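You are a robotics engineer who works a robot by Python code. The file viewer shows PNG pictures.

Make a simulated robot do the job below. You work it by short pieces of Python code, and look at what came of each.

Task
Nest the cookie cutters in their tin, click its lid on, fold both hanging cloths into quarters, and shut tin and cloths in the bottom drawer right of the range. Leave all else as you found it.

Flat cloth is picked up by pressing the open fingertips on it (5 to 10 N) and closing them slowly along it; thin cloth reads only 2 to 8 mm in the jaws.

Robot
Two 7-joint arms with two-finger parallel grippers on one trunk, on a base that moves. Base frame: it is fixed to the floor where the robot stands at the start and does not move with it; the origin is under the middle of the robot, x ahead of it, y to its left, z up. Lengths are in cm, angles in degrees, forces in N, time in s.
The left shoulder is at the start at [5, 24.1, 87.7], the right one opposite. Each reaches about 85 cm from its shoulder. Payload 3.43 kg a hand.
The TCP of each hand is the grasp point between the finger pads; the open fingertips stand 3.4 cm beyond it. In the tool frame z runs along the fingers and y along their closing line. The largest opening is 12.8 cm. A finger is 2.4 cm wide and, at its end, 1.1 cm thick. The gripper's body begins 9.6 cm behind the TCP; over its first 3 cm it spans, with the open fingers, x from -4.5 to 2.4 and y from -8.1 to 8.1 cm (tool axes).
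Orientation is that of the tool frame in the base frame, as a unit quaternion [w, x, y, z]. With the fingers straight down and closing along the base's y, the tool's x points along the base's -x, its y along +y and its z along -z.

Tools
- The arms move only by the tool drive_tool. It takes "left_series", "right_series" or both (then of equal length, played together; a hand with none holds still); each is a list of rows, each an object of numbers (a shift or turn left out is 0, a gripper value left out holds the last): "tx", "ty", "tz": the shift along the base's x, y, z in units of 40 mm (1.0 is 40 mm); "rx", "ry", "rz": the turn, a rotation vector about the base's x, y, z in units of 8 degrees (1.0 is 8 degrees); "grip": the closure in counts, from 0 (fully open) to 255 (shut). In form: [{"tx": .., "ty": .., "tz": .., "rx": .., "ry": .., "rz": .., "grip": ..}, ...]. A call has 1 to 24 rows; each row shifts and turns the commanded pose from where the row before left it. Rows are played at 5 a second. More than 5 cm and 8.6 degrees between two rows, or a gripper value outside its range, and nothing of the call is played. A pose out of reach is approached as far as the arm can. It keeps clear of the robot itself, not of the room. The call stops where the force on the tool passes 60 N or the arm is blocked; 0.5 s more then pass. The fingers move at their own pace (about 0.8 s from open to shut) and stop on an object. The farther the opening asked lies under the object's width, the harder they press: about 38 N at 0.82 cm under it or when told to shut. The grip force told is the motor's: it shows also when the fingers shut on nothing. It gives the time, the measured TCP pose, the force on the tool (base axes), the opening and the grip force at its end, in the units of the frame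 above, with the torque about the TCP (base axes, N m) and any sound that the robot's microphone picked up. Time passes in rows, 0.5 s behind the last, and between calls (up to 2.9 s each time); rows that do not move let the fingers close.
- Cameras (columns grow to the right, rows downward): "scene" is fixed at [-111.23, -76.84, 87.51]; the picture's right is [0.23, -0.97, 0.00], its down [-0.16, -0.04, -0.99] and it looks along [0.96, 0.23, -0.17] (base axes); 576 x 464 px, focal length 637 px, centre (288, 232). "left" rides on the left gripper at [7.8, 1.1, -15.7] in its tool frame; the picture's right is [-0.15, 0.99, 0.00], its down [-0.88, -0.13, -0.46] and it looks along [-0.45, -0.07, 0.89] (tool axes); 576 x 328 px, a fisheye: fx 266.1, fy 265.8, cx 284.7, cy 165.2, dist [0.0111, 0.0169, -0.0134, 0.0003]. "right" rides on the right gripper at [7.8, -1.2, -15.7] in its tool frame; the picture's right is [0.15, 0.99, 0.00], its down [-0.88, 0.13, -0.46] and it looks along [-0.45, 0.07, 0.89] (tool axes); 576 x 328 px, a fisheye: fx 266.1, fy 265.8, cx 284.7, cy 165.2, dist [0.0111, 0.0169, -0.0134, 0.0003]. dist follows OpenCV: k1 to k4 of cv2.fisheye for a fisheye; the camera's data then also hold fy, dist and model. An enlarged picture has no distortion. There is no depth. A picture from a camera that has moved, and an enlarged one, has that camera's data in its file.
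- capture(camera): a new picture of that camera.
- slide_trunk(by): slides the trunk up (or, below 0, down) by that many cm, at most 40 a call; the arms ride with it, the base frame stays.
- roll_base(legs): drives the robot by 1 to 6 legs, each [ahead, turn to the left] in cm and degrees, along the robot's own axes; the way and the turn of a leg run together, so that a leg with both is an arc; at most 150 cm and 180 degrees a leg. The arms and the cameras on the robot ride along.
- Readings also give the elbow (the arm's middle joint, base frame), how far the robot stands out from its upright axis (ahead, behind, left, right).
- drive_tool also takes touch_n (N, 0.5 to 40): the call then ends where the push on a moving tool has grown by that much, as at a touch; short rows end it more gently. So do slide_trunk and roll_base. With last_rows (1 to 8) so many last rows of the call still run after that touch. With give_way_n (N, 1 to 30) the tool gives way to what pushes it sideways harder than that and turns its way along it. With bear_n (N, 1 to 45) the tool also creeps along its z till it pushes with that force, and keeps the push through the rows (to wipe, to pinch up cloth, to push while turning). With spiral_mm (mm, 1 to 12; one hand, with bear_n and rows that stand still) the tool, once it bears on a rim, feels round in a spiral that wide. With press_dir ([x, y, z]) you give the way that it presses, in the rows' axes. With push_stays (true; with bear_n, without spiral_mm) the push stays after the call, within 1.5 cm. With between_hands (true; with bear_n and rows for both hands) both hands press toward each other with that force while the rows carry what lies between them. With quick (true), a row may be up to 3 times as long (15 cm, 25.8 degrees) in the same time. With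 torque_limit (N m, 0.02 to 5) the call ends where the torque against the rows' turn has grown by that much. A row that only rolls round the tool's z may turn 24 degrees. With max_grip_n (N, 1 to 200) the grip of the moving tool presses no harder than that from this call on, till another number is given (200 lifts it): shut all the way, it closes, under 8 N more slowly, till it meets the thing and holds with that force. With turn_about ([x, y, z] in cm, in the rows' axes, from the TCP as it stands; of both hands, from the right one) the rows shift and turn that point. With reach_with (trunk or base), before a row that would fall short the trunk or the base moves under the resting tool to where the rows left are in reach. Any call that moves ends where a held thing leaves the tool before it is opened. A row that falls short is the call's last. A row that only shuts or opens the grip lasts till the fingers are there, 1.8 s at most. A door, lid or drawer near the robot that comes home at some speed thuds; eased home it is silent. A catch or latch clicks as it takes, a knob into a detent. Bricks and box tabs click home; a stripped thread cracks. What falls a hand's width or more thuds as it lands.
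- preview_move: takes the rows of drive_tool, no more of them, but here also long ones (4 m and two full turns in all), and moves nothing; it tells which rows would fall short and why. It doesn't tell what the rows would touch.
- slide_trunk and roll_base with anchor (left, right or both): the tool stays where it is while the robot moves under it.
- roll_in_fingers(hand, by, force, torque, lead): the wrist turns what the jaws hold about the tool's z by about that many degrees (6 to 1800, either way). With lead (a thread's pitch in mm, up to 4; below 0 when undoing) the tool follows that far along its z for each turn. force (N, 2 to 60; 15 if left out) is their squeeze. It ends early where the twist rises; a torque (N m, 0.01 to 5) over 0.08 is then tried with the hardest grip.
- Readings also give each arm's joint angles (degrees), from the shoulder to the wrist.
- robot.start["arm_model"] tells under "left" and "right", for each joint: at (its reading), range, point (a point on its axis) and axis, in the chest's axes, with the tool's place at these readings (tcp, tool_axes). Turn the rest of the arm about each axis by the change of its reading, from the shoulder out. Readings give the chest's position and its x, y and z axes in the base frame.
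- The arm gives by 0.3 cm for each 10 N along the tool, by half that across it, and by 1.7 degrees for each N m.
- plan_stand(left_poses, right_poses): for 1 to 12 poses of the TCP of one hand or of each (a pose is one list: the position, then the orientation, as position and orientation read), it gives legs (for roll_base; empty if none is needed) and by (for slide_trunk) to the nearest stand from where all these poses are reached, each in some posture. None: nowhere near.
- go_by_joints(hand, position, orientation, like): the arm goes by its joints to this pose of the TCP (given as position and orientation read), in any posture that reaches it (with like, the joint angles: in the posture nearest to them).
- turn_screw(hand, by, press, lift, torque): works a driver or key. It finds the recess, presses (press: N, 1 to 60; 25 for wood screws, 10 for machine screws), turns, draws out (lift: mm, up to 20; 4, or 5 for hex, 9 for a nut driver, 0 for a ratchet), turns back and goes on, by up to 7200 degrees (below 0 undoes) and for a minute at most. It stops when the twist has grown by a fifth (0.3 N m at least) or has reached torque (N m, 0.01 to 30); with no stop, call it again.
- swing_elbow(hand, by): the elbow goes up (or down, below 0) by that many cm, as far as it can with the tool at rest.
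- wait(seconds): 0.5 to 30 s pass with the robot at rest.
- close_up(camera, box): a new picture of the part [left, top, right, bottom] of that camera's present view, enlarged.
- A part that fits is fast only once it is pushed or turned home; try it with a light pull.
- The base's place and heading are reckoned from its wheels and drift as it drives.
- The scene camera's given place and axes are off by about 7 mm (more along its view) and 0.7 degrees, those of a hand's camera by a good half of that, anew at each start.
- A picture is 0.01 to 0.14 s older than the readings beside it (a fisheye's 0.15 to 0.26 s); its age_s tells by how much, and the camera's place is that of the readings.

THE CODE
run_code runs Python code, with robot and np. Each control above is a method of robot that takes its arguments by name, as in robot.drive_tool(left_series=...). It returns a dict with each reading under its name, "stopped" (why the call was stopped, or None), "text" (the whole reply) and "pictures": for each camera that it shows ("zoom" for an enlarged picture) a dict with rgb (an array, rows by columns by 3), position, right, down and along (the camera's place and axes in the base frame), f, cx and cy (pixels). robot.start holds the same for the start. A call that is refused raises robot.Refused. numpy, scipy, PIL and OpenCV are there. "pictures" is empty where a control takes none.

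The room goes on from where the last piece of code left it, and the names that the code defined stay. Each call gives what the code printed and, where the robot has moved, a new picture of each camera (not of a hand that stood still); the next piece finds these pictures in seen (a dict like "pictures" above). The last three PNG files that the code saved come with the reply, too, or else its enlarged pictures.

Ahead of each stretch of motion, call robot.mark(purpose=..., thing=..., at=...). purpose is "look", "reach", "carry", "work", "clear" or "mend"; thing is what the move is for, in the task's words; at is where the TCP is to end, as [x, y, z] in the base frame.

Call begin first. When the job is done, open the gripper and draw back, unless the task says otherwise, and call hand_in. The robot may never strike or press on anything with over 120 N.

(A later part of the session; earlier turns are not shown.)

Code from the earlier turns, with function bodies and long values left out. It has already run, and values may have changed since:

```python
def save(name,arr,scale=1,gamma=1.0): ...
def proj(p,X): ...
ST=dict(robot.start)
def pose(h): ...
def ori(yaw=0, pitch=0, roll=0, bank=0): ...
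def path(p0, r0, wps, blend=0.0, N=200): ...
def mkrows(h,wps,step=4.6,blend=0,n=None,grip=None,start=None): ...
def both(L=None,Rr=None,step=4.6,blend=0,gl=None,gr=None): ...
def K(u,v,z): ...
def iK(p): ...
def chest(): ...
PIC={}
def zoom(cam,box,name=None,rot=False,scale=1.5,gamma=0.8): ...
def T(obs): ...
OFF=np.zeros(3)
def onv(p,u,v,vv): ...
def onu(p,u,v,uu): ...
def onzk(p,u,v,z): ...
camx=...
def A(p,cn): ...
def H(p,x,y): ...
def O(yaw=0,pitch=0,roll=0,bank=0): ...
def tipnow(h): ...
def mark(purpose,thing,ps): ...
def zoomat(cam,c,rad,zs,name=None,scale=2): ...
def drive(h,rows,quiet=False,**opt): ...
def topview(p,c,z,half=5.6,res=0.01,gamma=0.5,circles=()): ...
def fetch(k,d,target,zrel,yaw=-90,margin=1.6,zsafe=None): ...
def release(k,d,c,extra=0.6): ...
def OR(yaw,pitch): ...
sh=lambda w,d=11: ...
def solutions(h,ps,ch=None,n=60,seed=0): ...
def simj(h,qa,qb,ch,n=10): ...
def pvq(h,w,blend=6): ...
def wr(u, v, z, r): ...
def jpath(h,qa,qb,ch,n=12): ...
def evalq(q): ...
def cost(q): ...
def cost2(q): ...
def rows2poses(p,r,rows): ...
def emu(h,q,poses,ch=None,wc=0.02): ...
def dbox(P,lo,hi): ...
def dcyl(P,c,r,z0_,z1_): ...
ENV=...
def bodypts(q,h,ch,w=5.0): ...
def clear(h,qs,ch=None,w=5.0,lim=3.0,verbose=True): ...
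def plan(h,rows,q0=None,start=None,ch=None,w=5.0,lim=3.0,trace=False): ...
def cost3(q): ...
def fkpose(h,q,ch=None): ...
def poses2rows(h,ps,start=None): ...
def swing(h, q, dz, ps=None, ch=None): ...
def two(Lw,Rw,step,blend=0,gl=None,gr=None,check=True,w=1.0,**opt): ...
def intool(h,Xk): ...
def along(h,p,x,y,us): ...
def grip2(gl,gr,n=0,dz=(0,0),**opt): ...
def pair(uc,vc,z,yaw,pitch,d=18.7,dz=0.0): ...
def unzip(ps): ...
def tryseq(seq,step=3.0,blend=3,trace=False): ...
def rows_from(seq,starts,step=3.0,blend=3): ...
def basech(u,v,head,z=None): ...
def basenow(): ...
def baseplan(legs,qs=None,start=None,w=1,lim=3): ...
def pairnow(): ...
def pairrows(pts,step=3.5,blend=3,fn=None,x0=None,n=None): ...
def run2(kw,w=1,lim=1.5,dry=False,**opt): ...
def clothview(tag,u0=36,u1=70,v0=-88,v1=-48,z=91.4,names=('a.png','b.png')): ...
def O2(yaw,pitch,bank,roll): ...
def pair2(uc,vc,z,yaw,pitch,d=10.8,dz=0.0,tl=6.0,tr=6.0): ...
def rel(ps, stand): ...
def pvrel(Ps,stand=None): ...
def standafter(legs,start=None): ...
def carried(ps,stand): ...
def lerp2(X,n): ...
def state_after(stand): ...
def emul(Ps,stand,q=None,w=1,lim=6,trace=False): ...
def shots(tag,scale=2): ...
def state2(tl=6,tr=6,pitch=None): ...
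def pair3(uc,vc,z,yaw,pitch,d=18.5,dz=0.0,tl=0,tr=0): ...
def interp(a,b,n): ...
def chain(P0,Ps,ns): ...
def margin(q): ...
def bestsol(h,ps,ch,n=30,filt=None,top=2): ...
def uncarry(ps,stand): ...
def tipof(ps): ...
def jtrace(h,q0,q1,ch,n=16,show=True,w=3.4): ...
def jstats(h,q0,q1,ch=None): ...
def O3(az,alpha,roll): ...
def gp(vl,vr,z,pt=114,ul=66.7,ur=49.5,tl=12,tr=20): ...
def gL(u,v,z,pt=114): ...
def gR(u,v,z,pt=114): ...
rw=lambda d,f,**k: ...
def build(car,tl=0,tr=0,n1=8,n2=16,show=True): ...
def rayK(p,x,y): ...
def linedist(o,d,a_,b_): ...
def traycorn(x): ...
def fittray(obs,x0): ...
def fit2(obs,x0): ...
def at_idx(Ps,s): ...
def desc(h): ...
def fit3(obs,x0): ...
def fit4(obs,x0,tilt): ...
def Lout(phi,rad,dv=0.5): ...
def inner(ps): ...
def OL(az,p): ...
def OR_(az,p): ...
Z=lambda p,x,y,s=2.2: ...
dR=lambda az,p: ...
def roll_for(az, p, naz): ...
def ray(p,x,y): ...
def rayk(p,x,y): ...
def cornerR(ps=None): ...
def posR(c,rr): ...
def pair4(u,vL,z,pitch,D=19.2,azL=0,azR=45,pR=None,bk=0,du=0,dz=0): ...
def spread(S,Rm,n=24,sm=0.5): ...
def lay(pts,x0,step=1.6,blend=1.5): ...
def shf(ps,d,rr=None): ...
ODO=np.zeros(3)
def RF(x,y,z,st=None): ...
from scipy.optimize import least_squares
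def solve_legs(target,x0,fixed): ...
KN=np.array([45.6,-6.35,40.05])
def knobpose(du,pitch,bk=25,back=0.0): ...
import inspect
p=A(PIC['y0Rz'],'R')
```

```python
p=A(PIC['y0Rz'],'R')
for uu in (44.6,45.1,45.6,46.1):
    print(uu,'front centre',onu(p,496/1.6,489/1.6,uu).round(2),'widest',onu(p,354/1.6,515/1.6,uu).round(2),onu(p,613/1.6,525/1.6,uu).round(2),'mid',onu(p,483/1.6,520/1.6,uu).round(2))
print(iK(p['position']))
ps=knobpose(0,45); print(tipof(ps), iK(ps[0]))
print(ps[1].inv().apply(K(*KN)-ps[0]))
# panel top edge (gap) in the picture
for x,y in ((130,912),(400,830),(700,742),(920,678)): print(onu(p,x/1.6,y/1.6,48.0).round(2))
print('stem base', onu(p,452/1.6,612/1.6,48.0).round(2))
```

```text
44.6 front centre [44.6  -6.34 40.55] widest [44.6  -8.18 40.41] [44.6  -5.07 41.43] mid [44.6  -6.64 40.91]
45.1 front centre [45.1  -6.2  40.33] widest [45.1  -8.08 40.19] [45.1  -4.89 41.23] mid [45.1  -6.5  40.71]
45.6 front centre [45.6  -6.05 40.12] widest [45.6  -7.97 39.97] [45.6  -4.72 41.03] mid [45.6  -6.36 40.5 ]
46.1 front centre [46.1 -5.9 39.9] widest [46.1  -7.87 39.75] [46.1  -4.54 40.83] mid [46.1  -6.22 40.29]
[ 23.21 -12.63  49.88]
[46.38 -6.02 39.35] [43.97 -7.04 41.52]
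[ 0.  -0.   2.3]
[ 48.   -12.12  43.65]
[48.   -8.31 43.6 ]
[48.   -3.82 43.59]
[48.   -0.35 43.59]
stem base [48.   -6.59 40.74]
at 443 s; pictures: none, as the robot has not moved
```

```python
KN=np.array([45.6,-6.35,40.45])
pull=[knobpose(-8,35),knobpose(-16,24),knobpose(-24,13),knobpose(-30,5),knobpose(-33,3)]
ps=[knobpose(0,45)]
for a in pull: ps+=interp(ps[-1],a,4)
o=emu('right',ST['right_joint angles'],interp(pose('right'),ps[0],3)+ps[1:],None,0.003)
tinc=tipnow('left')
ch=chest()
Lb=bodypts(np.array(ST['left_joint angles']),'left',ch,1.7)
def tindist(Pk,c):
    r=np.hypot(Pk[:,0]-c[0],Pk[:,1]-c[1])-5.7; z=np.maximum(np.maximum(c[2]-5.5-Pk[:,2],Pk[:,2]-c[2]),0)
    return np.hypot(np.maximum(r,0),z)
for x in o:
    b=bodypts(x[0],'right',ch,3.4)
    d={k:round(float(tindist(iK(X.T).T,tinc).min()-rad),1) for k,(X,rad) in b.items()}
    d2=min((np.linalg.norm(X[:,None]-Y[None],axis=2).min()-ra-rb,k,k2) for k,(X,ra) in b.items() for k2,(Y,rb) in Lb.items())
    print(x[0].round(0),round(x[1],1),iK(x[3][3]).round(0),iK(x[3][5]).round(0),'tin',min(d.items(),key=lambda t:t[1]),'arm',round(d2[0],1),d2[1:])
```

```text
[ 51.   3. -84.  72.   5. -54. 102.] 0.0 [ 14. -43.  65.] [ 25. -15.  59.] tin ('body', 5.8) arm 12.4 ('body', 'fingers')
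[ 51.   1. -84.  66.   5. -50. 101.] 0.0 [ 14. -41.  65.] [ 26. -15.  58.] tin ('body', 6.7) arm 13.2 ('forearm', 'fingers')
[ 51.  -2. -83.  59.   6. -46. 101.] 0.0 [ 14. -40.  65.] [ 27. -14.  57.] tin ('body', 7.8) arm 13.2 ('forearm', 'fingers')
[ 51.   0. -84.  64.   8. -49.  99.] 0.0 [ 14. -41.  65.] [ 26. -14.  58.] tin ('body', 6.9) arm 13.1 ('forearm', 'fingers')
[ 50.   2. -84.  69.  11. -51.  98.] 0.0 [ 14. -42.  65.] [ 25. -15.  58.] tin ('body', 6.3) arm 12.8 ('body', 'fingers')
[ 50.   4. -84.  74.  13. -54.  97.] 0.0 [ 14. -43.  65.] [ 24. -15.  59.] tin ('body', 5.7) arm 12.1 ('body', 'fingers')
[ 49.   5. -84.  78.  16. -56.  96.] 0.0 [ 14. -44.  64.] [ 23. -15.  60.] tin ('body', 5.2) arm 11.4 ('body', 'fingers')
[ 49.   6. -84.  81.  18. -58.  95.] 0.0 [ 14. -44.  64.] [ 22. -16.  60.] tin ('body', 4.9) arm 10.9 ('body', 'fingers')
[ 49.   7. -84.  84.  21. -59.  95.] 0.0 [ 14. -45.  64.] [ 21. -16.  61.] tin ('body', 4.8) arm 10.5 ('body', 'fingers')
[ 48.   8. -84.  87.  23. -61.  94.] 0.0 [ 14. -45.  64.] [ 20. -16.  61.] tin ('body', 4.5) arm 10.3 ('body', 'fingers')
[ 48.   9. -84.  90.  26. -63.  93.] 0.0 [ 13. -46.  64.] [ 19. -16.  62.] tin ('body', 4.4) arm 10.0 ('body', 'fingers')
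[ 48.  10. -84.  92.  28. -64.  93.] 0.0 [ 13. -46.  64.] [ 18. -17.  62.] tin ('body', 4.3) arm 9.8 ('body', 'fingers')
[ 47.  10. -84.  95.  30. -65.  93.] 0.0 [ 13. -46.  64.] [ 17. -17.  63.] tin ('body', 4.4) arm 9.7 ('body', 'fingers')
[ 47.  11. -84.  97.  32. -66.  92.] 0.0 [ 13. -47.  64.] [ 17. -17.  63.] tin ('body', 4.6) arm 9.8 ('body', 'fingers')
[ 46.  11. -84.  98.  35. -67.  92.] 0.0 [ 13. -47.  63.] [ 16. -17.  63.] tin ('body', 4.9) arm 10.1 ('body', 'fingers')
[ 46.  11. -84. 100.  36. -68.  92.] 0.0 [ 13. -47.  63.] [ 15. -17.  63.] tin ('body', 5.2) arm 10.3 ('body', 'fingers')
[ 45.  11. -84. 101.  37. -69.  92.] 0.0 [ 12. -47.  63.] [ 15. -17.  64.] tin ('body', 5.6) arm 10.7 ('body', 'fingers')
[ 45.  12. -84. 102.  39. -69.  92.] 0.0 [ 12. -47.  63.] [ 14. -17.  64.] tin ('body', 6.0) arm 11.1 ('body', 'fingers')
[ 45.  12. -84. 103.  40. -70.  92.] 0.0 [ 12. -47.  63.] [ 13. -17.  64.] tin ('body', 6.5) arm 11.6 ('body', 'fingers')
[ 44.  12. -85. 104.  40. -70.  93.] 0.0 [ 12. -47.  63.] [ 13. -17.  64.] tin ('body', 6.8) arm 12.0 ('body', 'fingers')
[ 44.  12. -85. 105.  40. -71.  93.] 0.0 [ 12. -47.  62.] [ 12. -17.  64.] tin ('body', 7.2) arm 12.3 ('body', 'fingers')
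[ 43.  12. -85. 105.  40. -71.  94.] 0.0 [ 12. -47.  62.] [ 12. -17.  64.] tin ('body', 7.6) arm 12.7 ('body', 'fingers')
[ 43.  12. -86. 106.  40. -72.  94.] 0.0 [ 11. -47.  62.] [ 11. -17.  64.] tin ('body', 8.0) arm 13.1 ('body', 'fingers')
at 443 s; pictures: none, as the robot has not moved
```

```python
g=knobpose(0,45)
mark('reach','bottom drawer knob',g)
Lp=shf(pose('left'),[0.5,4,0])
kw=both([Lp],[g],step=1.6)
print(len(kw['right_series']))
r=run2(kw,w=6,lim=0.5,touch_n=10)
shots('y1')
```

```text
5
left 5 rows; max err 0.0 0.0 end q [ 116.   55. -108.  112.  101.  -86. -118.] elbow [ 4. 29. 92.]
   left close: {}
right 5 rows; max err 0.0 0.0 end q [ 51.  -2. -83.  59.   5. -46. 101.] elbow [ 14. -40.  65.]
   right close: {}
  -> every row is in reach
t 445.8 stopped: None {}
  left tip [26.26  7.9  65.  ] F [3.1, -0.6, -2.2] T [-0.04, 0.35, 0.08] open 1.66 gf 38.1 elb [ 4. 29. 92.] j [117, 56, -109, 112, 101, -86, -118]
  right tip [46.34 -5.98 39.84] F [0.6, 0.5, 0.6] T [-0.07, 0.08, -0.14] open 5.94 gf 0.1 elb [ 14. -40.  65.] j [50, -2, -83, 59, 5, -46, 101]
   {'stops so far': 1}
at 446 s; pictures: scene, right, left, a.png, b.png
```

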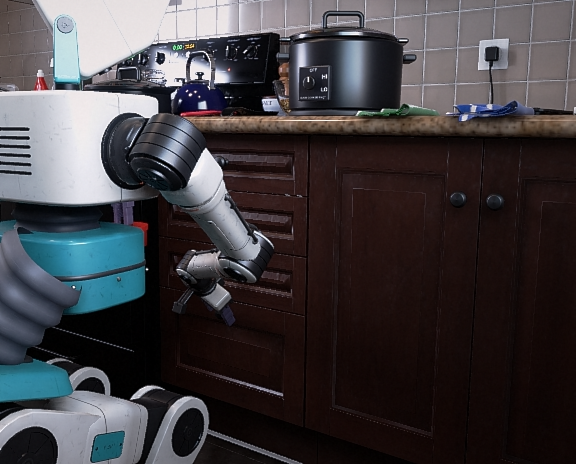

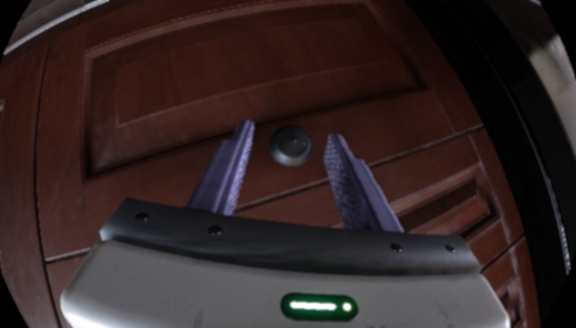

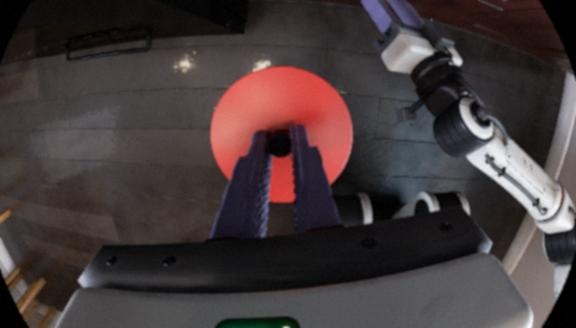

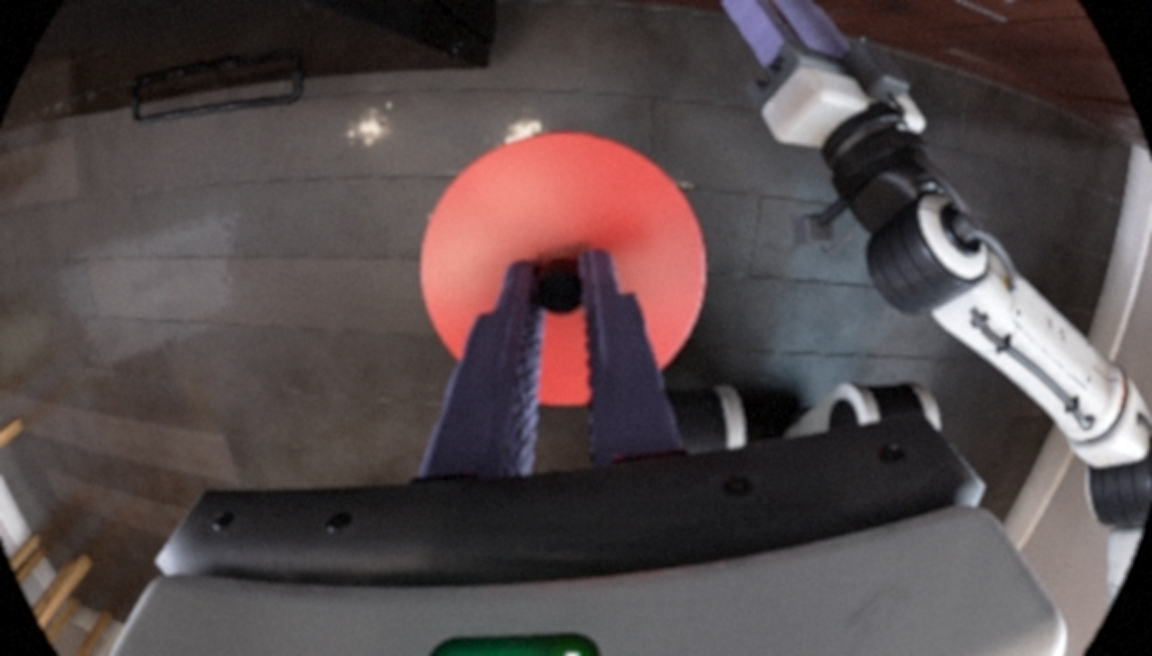

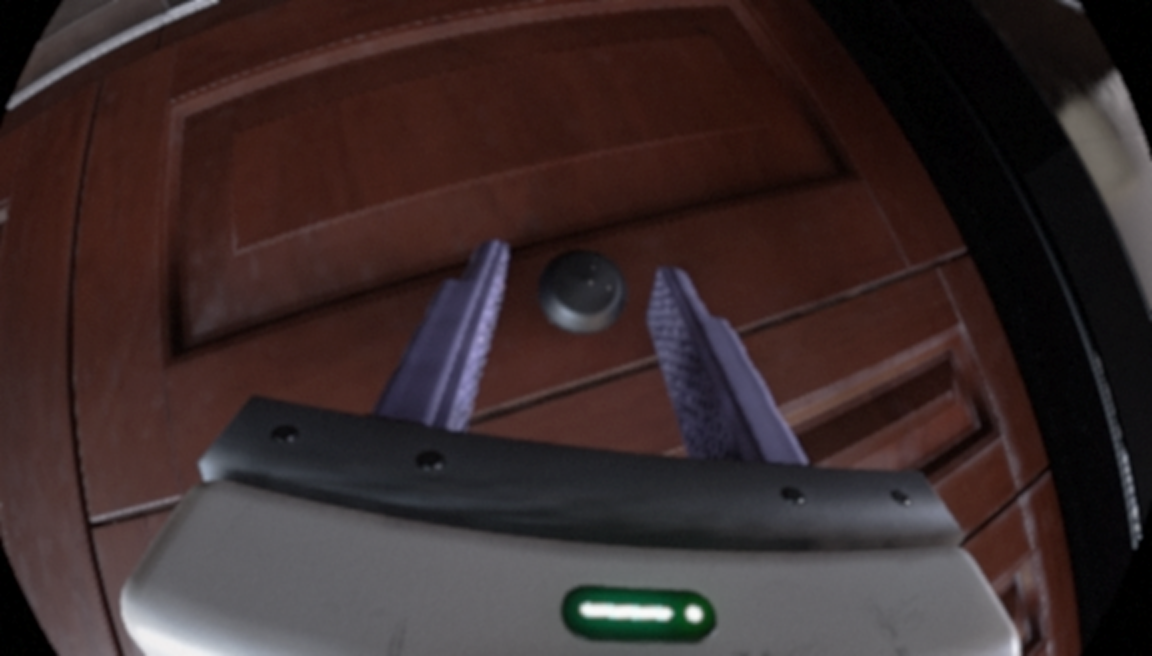

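```python
X,e=T([Z(A(PIC['y0Rz'],'R'),483,520,1.6),H(A(PIC['y1Rf'],'R'),583,292)]); print(X,e)
r=drive('right',[dict(grip=255)],max_grip_n=200)
p=zoomat('right',K(*KN),4,[KN[2]-4,KN[2]+4],'a.png',1.2)
```

```text
[46.69 -5.99 40.09] [0.09, 0.09]
t 446.6 stopped: None {}
  right tip [46.35 -5.96 39.84] F [1.3, -0.6, 1.0] T [0.05, 0.2, 0.04] open 3.42 gf 38.3 elb [ 14. -40.  65.] j [50, -2, -83, 59, 5, -46, 101]
   {'left_mean force': [3.14, -0.56, -2.24], 'right_mean force': [0.89, 0.07, 0.65], 'stops so far': 1}
at 447 s; pictures: scene, right, a.png
```

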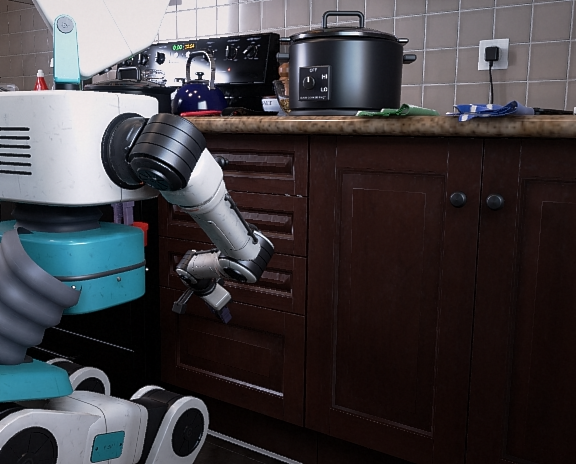

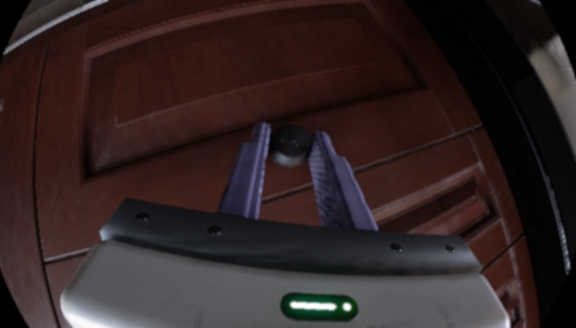

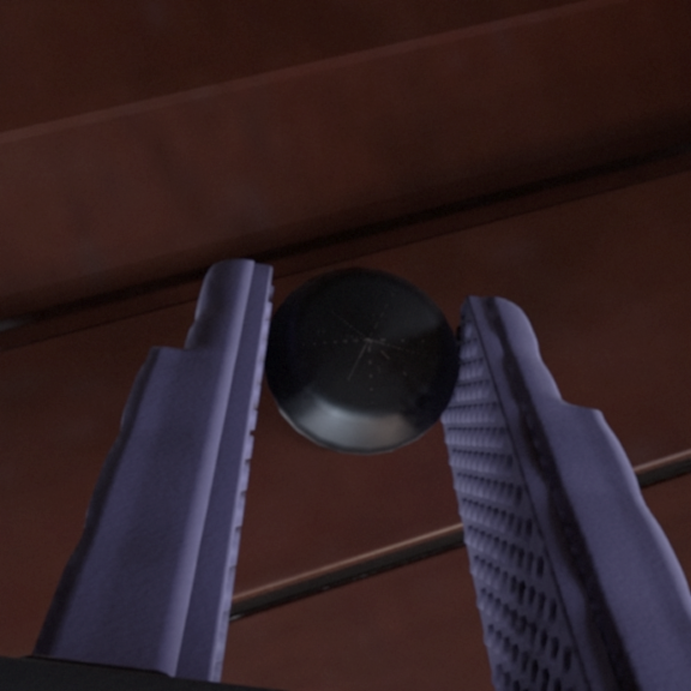

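```python
wps=[knobpose(-8,35),knobpose(-16,24),knobpose(-24,13)]
mark('work','bottom drawer',knobpose(-32,4))
rows=mkrows('right',wps,step=2.2,blend=2)
print(len(rows)); tx=robot.preview_move(right_series=rows)['text']; print(tx[:200])
if 'every row' in tx:
    r=drive('right',rows,give_way_n=12); print(desc('right'))
    shots('y2')
```

```text
12
every row is in reach
t 449.4 stopped: None {}
  right tip [21.87 -5.79 39.55] F [6.0, 4.4, 1.7] T [-0.52, -0.15, -0.21] open 3.42 gf 38.3 elb [ 11. -47.  62.] j [42, 11, -80, 99, 32, -69, 89]
   {'stops so far': 1}
{'tip': [21.9, -5.8, 39.5], 'az': 61, 'pitch': 28, 'xz': -0.21}
at 449 s; pictures: scene, right, a.png, b.png
```

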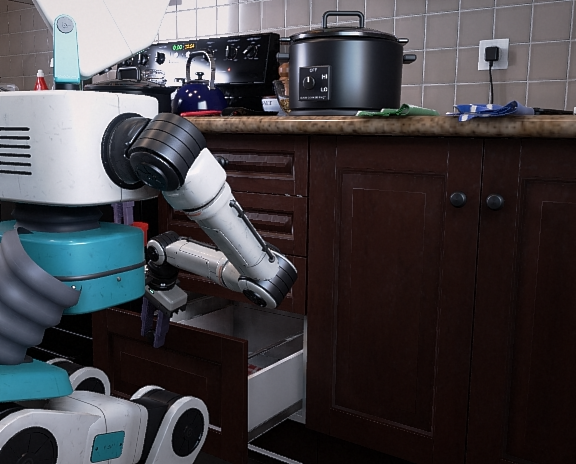

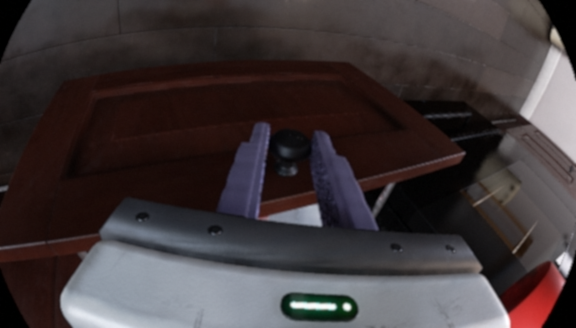

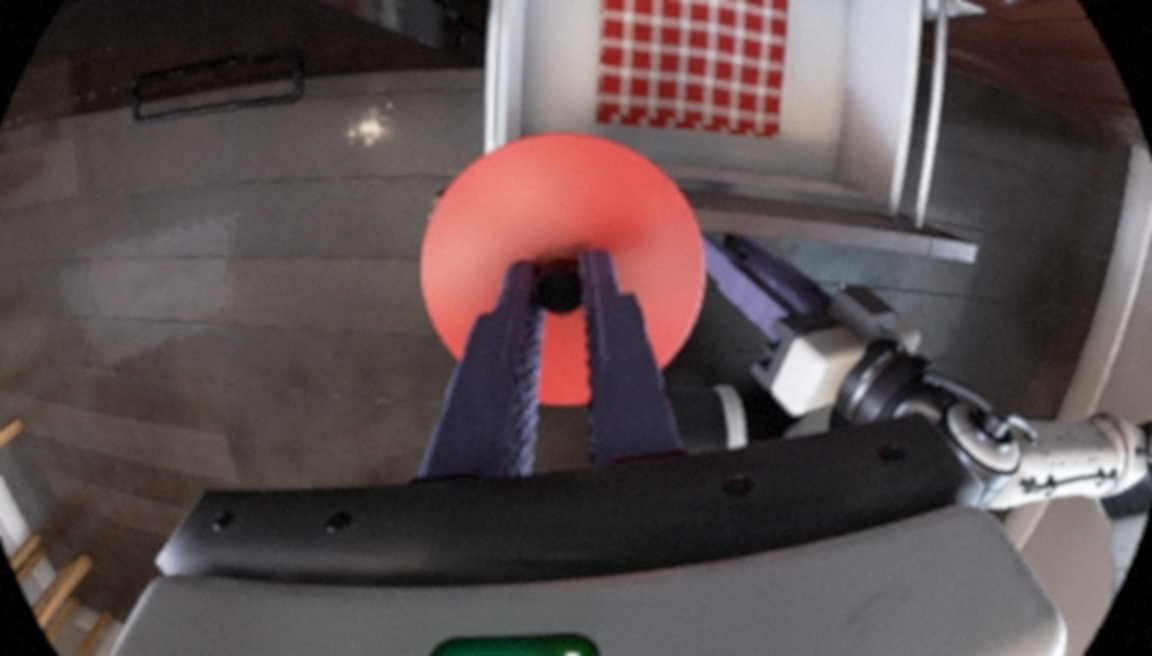

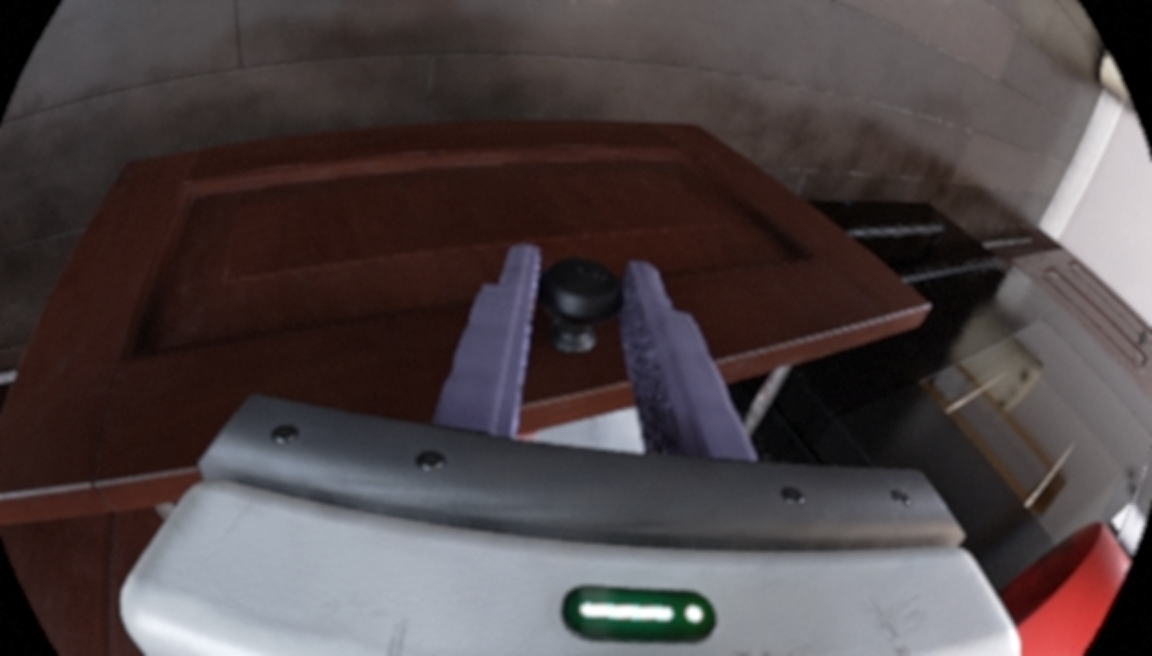

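```python
PIC['y2Lz']=zoom('left',[230,0,500,150],'a.png',False,2)
PIC['y2Sz']=zoom('scene',[120,270,320,464],'b.png',False,1.8,0.7)
print(PIC['y2Lz']['rgb'].shape)
```

```text
(576, 576, 3)
at 449 s; pictures: a.png, b.png
```

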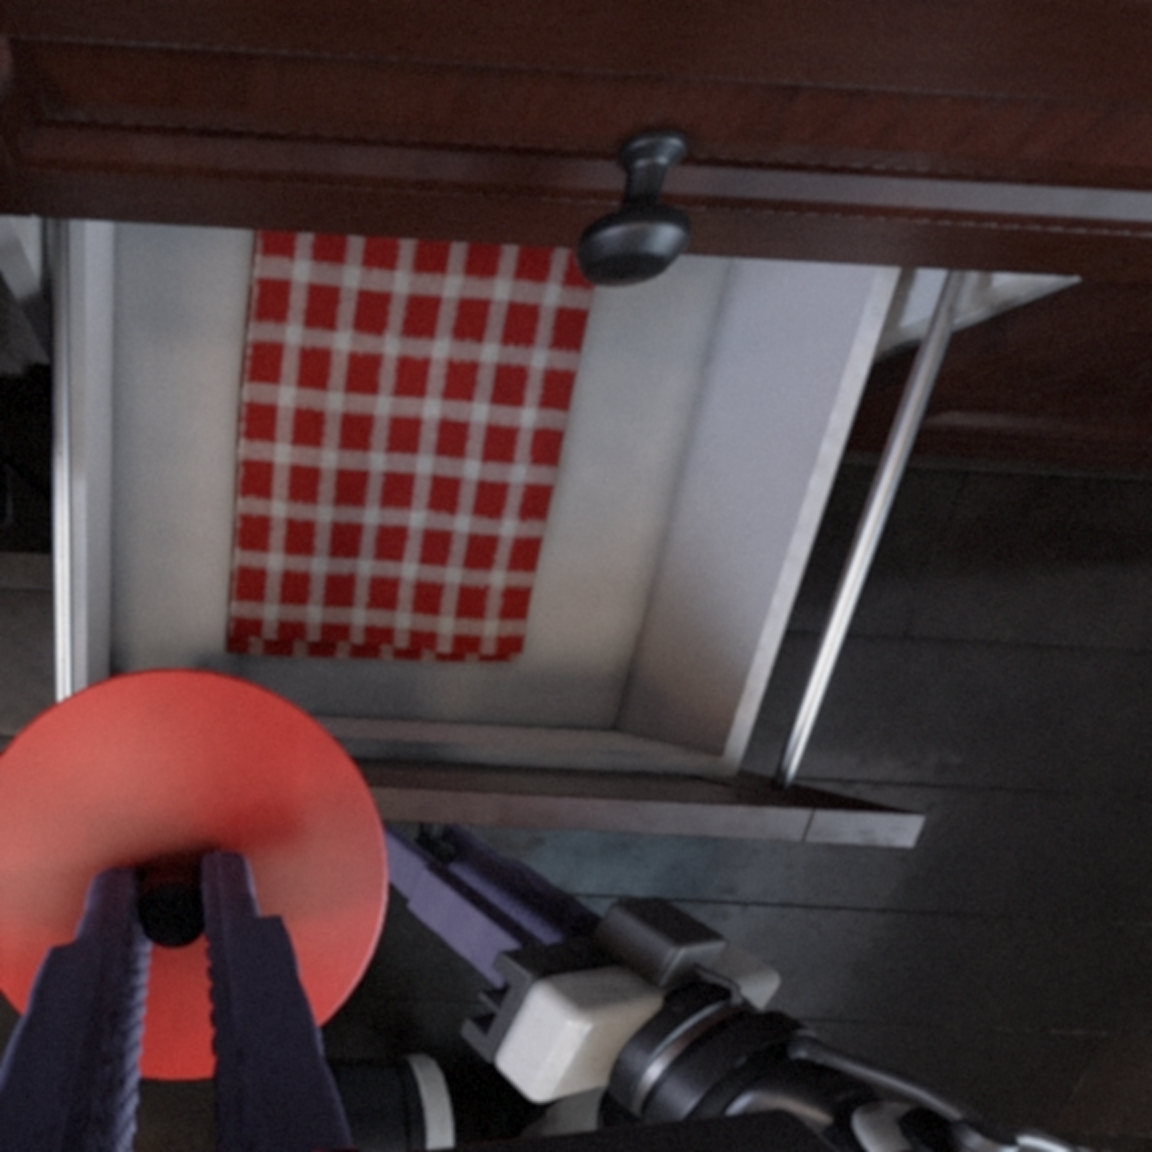

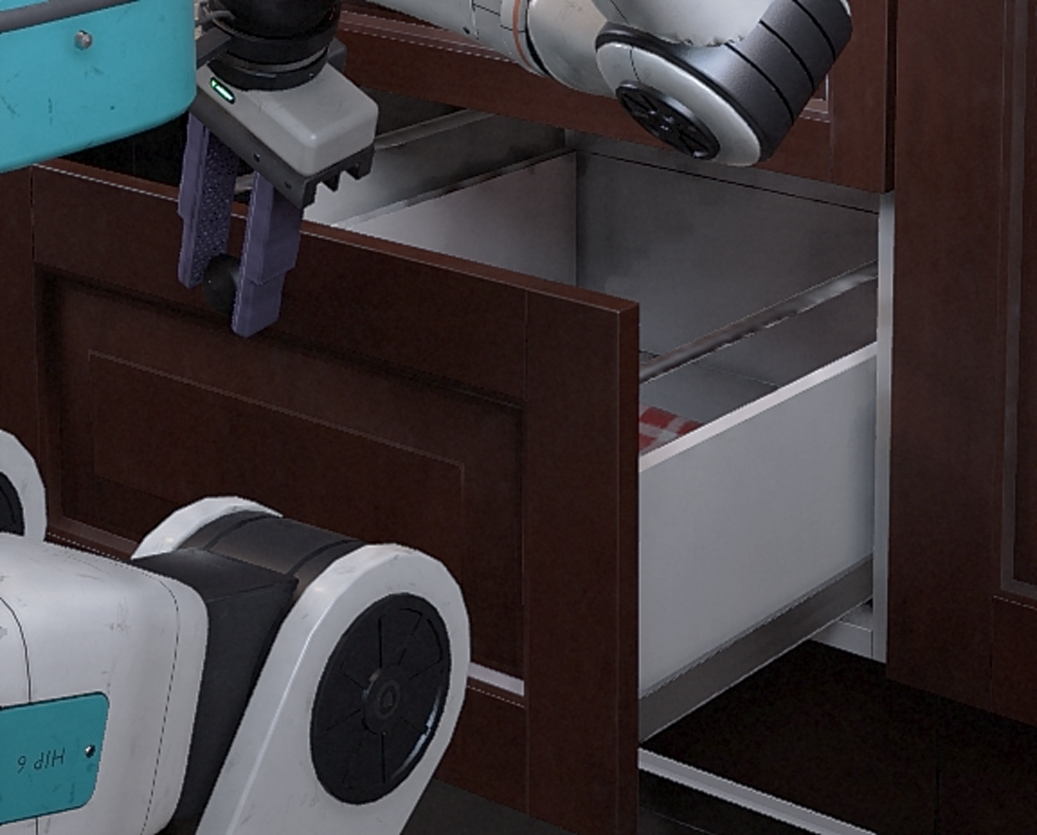

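```python
pl=A(PIC['y2Lz'],'L'); psn=PIC['y2Sz']
print(camx.keys())
try: psn=A(psn,'S')
except Exception as e: print(e)
def lineU(obsL,obsS,name):
    # line parallel to u: find v,z
    def res(x):
        out=[]
        for p,pts,s in((pl,obsL,2),(psn,obsS,1.8)):
            a=proj(p,K(25,x[0],x[1])); b=proj(p,K(48,x[0],x[1])); d=(b-a)/np.linalg.norm(b-a)
            for q in pts: q=np.array(q)/s-0.27; out.append(d[0]*(q-a)[1]-d[1]*(q-a)[0])
        return out
    s=least_squares(res,[-28,30]); print(name,s.x.round(2),np.round(s.fun,1))
lineU([(740,765),(900,268)],[(640,468),(877,353)],'right wall top outer')
lineU([(785,785),(960,272)],[(640,375),(877,268)],'right rail')
for x,y in((640,697),(872,557)): print('wall bottom',onv(psn,x/1.8,y/1.8,-27.5).round(1))
for z in(17,18,19,20,21):
    print(z,'floor R',onzk(pl,615/2,730/2,z).round(1),onzk(pl,727/2,262/2,z).round(1),'floor L',onzk(pl,110/2,668/2,z).round(1),onzk(pl,115/2,222/2,z).round(1),'cloth',onzk(pl,226/2,653/2,z).round(1),onzk(pl,522/2,660/2,z).round(1),onzk(pl,255/2,230/2,z).round(1),onzk(pl,594/2,288/2,z).round(1))
print('panel top',[onzk(pl,x/2,y/2,43.4).round(1) for x,y in((924,815),(916,848),(390,787),(388,820))])
print('wall top',[onzk(pl,x/2,y/2,32).round(1) for x,y in((722,757),(740,765),(884,268),(900,268),(88,690),(86,222))])
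print('left rail',[onzk(pl,x/2,y/2,37.5).round(1) for x,y in((63,690),(58,222))])
print(iK(pl['position']))
```

```text
dict_keys(['L', 'R'])
'S'
right wall top outer [-28.96  31.46] [-0.4  0.3 -3.   3.3]
right rail [-28.61  36.32] [ 0.4 -0.3 -2.3  2.6]
wall bottom [ 30.8 -27.5  18. ]
wall bottom [ 53.6 -27.5  17.3]
17 floor R [ 27.1 -27.7  17. ] [ 57.6 -27.3  17. ] floor L [30.1 14.3 17. ] [58.  14.1 17. ] cloth [31.6  5.  17. ] [ 32.1 -18.9  17. ] [57.9  4.7 17. ] [ 55.8 -18.7  17. ]
18 floor R [ 27.2 -27.2  18. ] [ 57.2 -26.8  18. ] floor L [30.1 14.2 18. ] [57.6 14.  18. ] cloth [31.6  5.  18. ] [ 32.1 -18.5  18. ] [57.6  4.8 18. ] [ 55.5 -18.3  18. ]
19 floor R [ 27.3 -26.7  19. ] [ 56.8 -26.3  19. ] floor L [30.1 14.1 19. ] [57.2 13.9 19. ] cloth [31.6  5.  19. ] [ 32.2 -18.1  19. ] [57.2  4.8 19. ] [ 55.1 -17.9  19. ]
20 floor R [ 27.4 -26.1  20. ] [ 56.4 -25.8  20. ] floor L [30.2 14.  20. ] [56.8 13.8 20. ] cloth [31.6  5.1 20. ] [ 32.2 -17.7  20. ] [56.8  4.8 20. ] [ 54.8 -17.5  20. ]
21 floor R [ 27.4 -25.6  21. ] [ 56.1 -25.2  21. ] floor L [30.2 13.9 21. ] [56.5 13.7 21. ] cloth [31.7  5.1 21. ] [ 32.2 -17.3  21. ] [56.4  4.9 21. ] [ 54.4 -17.1  21. ]
panel top [array([ 25.7, -31.1,  43.4]), array([ 24. , -31.4,  43.4]), array([25.9, -3. , 43.4]), array([24.2, -3.1, 43.4])]
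wall top [array([ 27. , -27.2,  32. ]), array([ 26.5, -28.6,  32. ]), array([ 52.1, -27.8,  32. ]), array([ 52.1, -28.7,  32. ]), array([29.2, 14.2, 32. ]), array([52.3, 14.2, 32. ])]
left rail [array([29.5, 14.9, 37.5]), array([50.1, 14.8, 37.5])]
[32.55  7.61 84.4 ]
at 449 s; pictures: none, as the robot has not moved
```

```python
PIC['y2Lz2']=zoom('left',[285,30,345,85],'a.png',False,1.6,0.7)
PIC['y2Lz3']=zoom('left',[355,30,415,85],'b.png',False,1.6,0.7)
PIC['y2Sz2']=zoom('scene',[235,325,305,395],'c.png',False,1.8,0.6)
for z in(18,19,20):
    print(z,[onzk(psn,x/1.8,y/1.8,z).round(1) for x,y in((650,407),(700,425),(640,352),(778,388))])
```

```text
18 [array([64. , -2.9, 18. ]), array([63.3, -7.6, 18. ]), array([72. ,  4.1, 18. ]), array([71.7, -8.1, 18. ])]
19 [array([61.9, -4.5, 19. ]), array([61.2, -9.1, 19. ]), array([69.9,  2.5, 19. ]), array([69.6, -9.6, 19. ])]
20 [array([59.9, -6. , 20. ]), array([ 59.2, -10.6,  20. ]), array([67.7,  0.8, 20. ]), array([ 67.5, -11.1,  20. ])]
at 449 s; pictures: a.png, b.png, c.png
```

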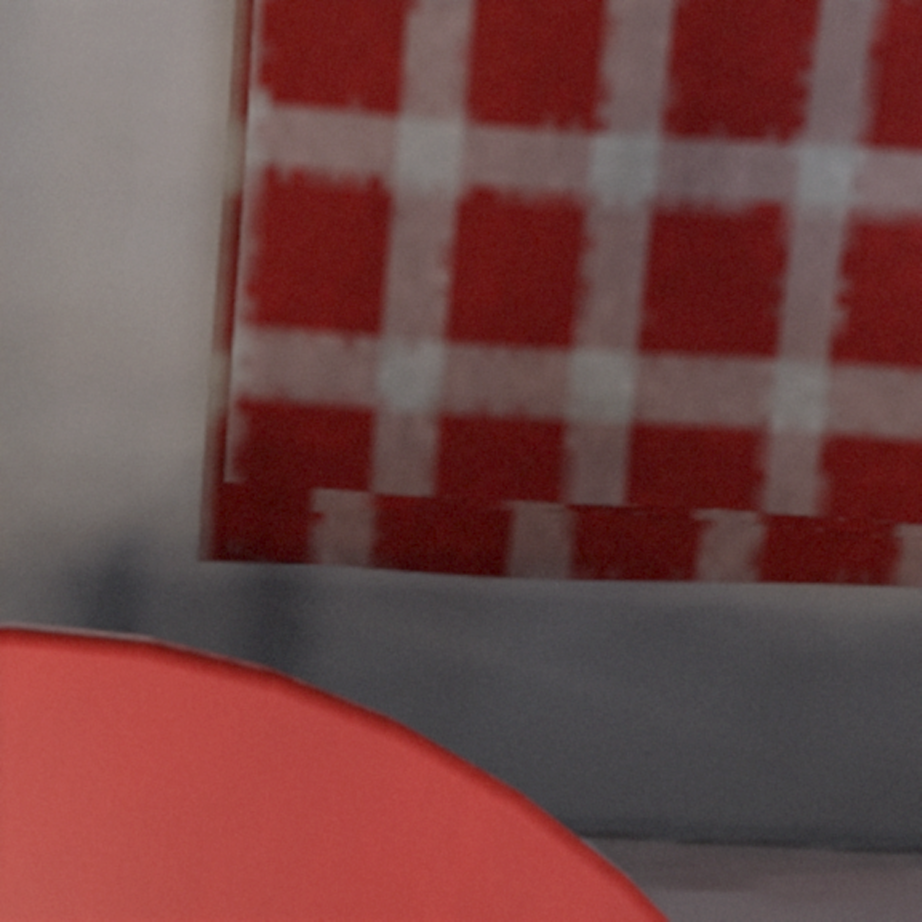

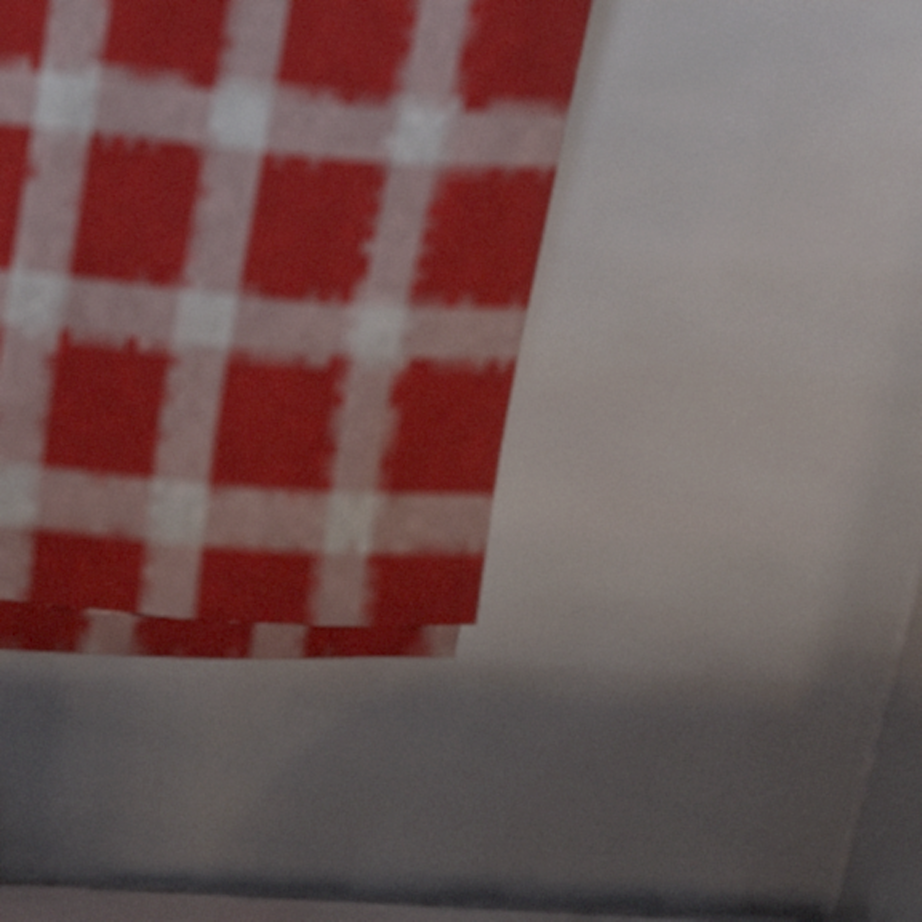

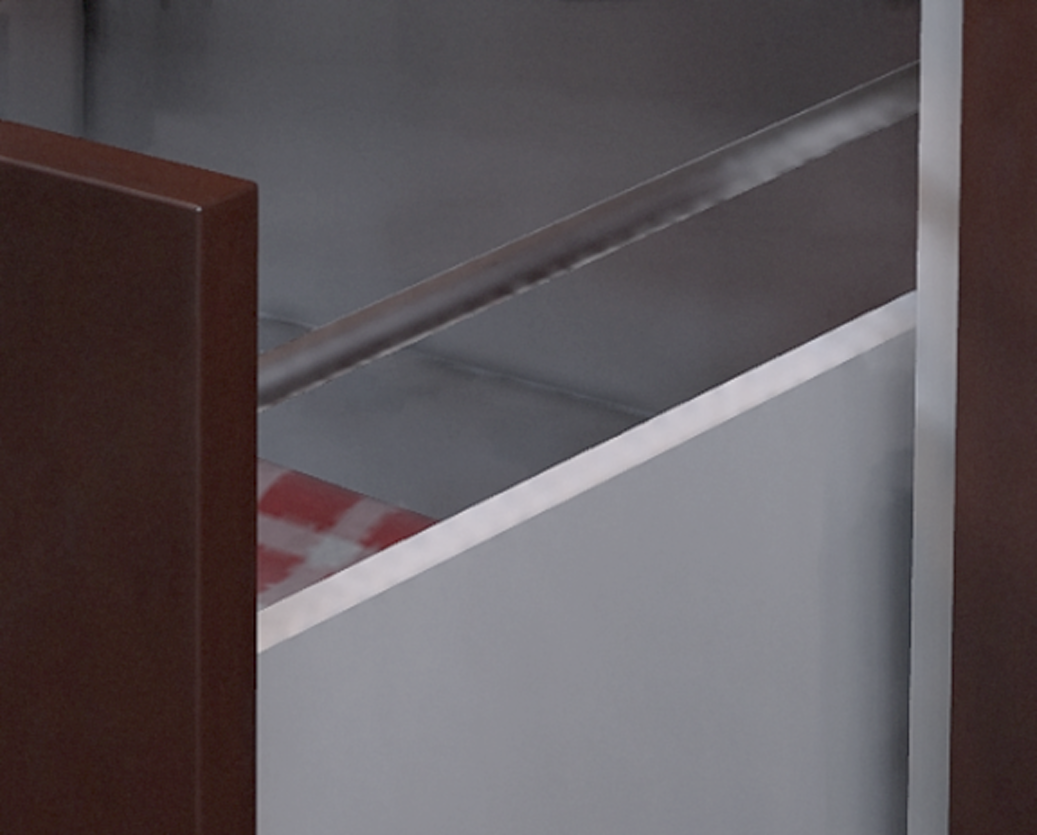

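```python
for z in(24,28,32): print('knee',z,onzk(pl,420/2,1055/2,z).round(1))
# current knob position from the hand
p,rr=pose('right'); kn=iK(p+rr.apply([0,0,2.3])); print('knob now',kn.round(2))
def kp(du,pitch,bk=25): 
    rr=O(0,pitch,0,bk); return (K(KN[0]+du,kn[1],kn[2])-rr.apply([0,0,2.3]),rr)
for du,pt in((-33,3),(-34,0),(-35,-3),(-35,-6),(-36,-6),(-36,-9)):
    rows=mkrows('right',[kp(du,pt)],step=2)
    print(du,pt,robot.preview_move(right_series=rows)['text'][:160].replace('\n',' '))
```

```text
knee 24 [ -0.5 -14.1  24. ]
knee 28 [  1.7 -12.7  28. ]
knee 32 [  3.9 -11.2  32. ]
knob now [21.62 -6.25 40.52]
-33 3 every row is in reach
-34 0 every row is in reach
-35 -3 right hand would fall short: row 7 (row 7: the arm would meet the robot's body; short by 0.5 cm and 1.0 degrees; no clear posture reaches the last pose from her
-35 -6 right hand would fall short: row 8 (row 8: the arm would meet the robot's body; short by 0.5 cm and 1.0 degrees; no clear posture reaches the last pose from her
-36 -6 right hand would fall short: row 7, 8 (row 7: the arm would meet the robot's body; short by 0.8 cm and 1.0 degrees; no clear posture reaches the last pose from 
-36 -9 right hand would fall short: row 8, 9 (row 8: the arm would meet the robot's body; short by 0.8 cm and 2.0 degrees; no clear posture reaches the last pose from
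at 449 s; pictures: scene
```

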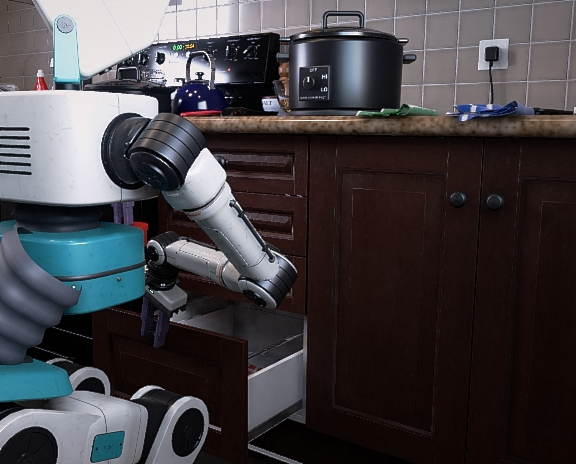

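```python
rows=mkrows('right',[kp(-33.5,2)],step=1.6)
print(len(rows))
r=drive('right',rows,give_way_n=12,touch_n=20); print(desc('right'))
p,rr=pose('right'); kn2=iK(p+rr.apply([0,0,2.3])); print('knob now',kn2.round(2))
PIC['y3Lz']=zoom('left',[230,0,500,150],'a.png',False,2)
PIC['y3Sz']=zoom('scene',[100,270,320,464],'b.png',False,1.8,0.7)
```

```text
8
t 453.6 stopped: None {}
  right tip [12.23 -5.76 39.53] F [7.2, 4.6, 0.5] T [-0.11, 0.14, -0.03] open 3.42 gf 37.7 elb [  9. -47.  60.] j [38, 11, -81, 106, 38, -75, 90]
   {'stops so far': 1}
{'tip': [12.2, -5.8, 39.5], 'az': 85, 'pitch': 25, 'xz': -0.04}
knob now [12.19 -6.23 40.52]
at 454 s; pictures: scene, right, a.png, b.png
```

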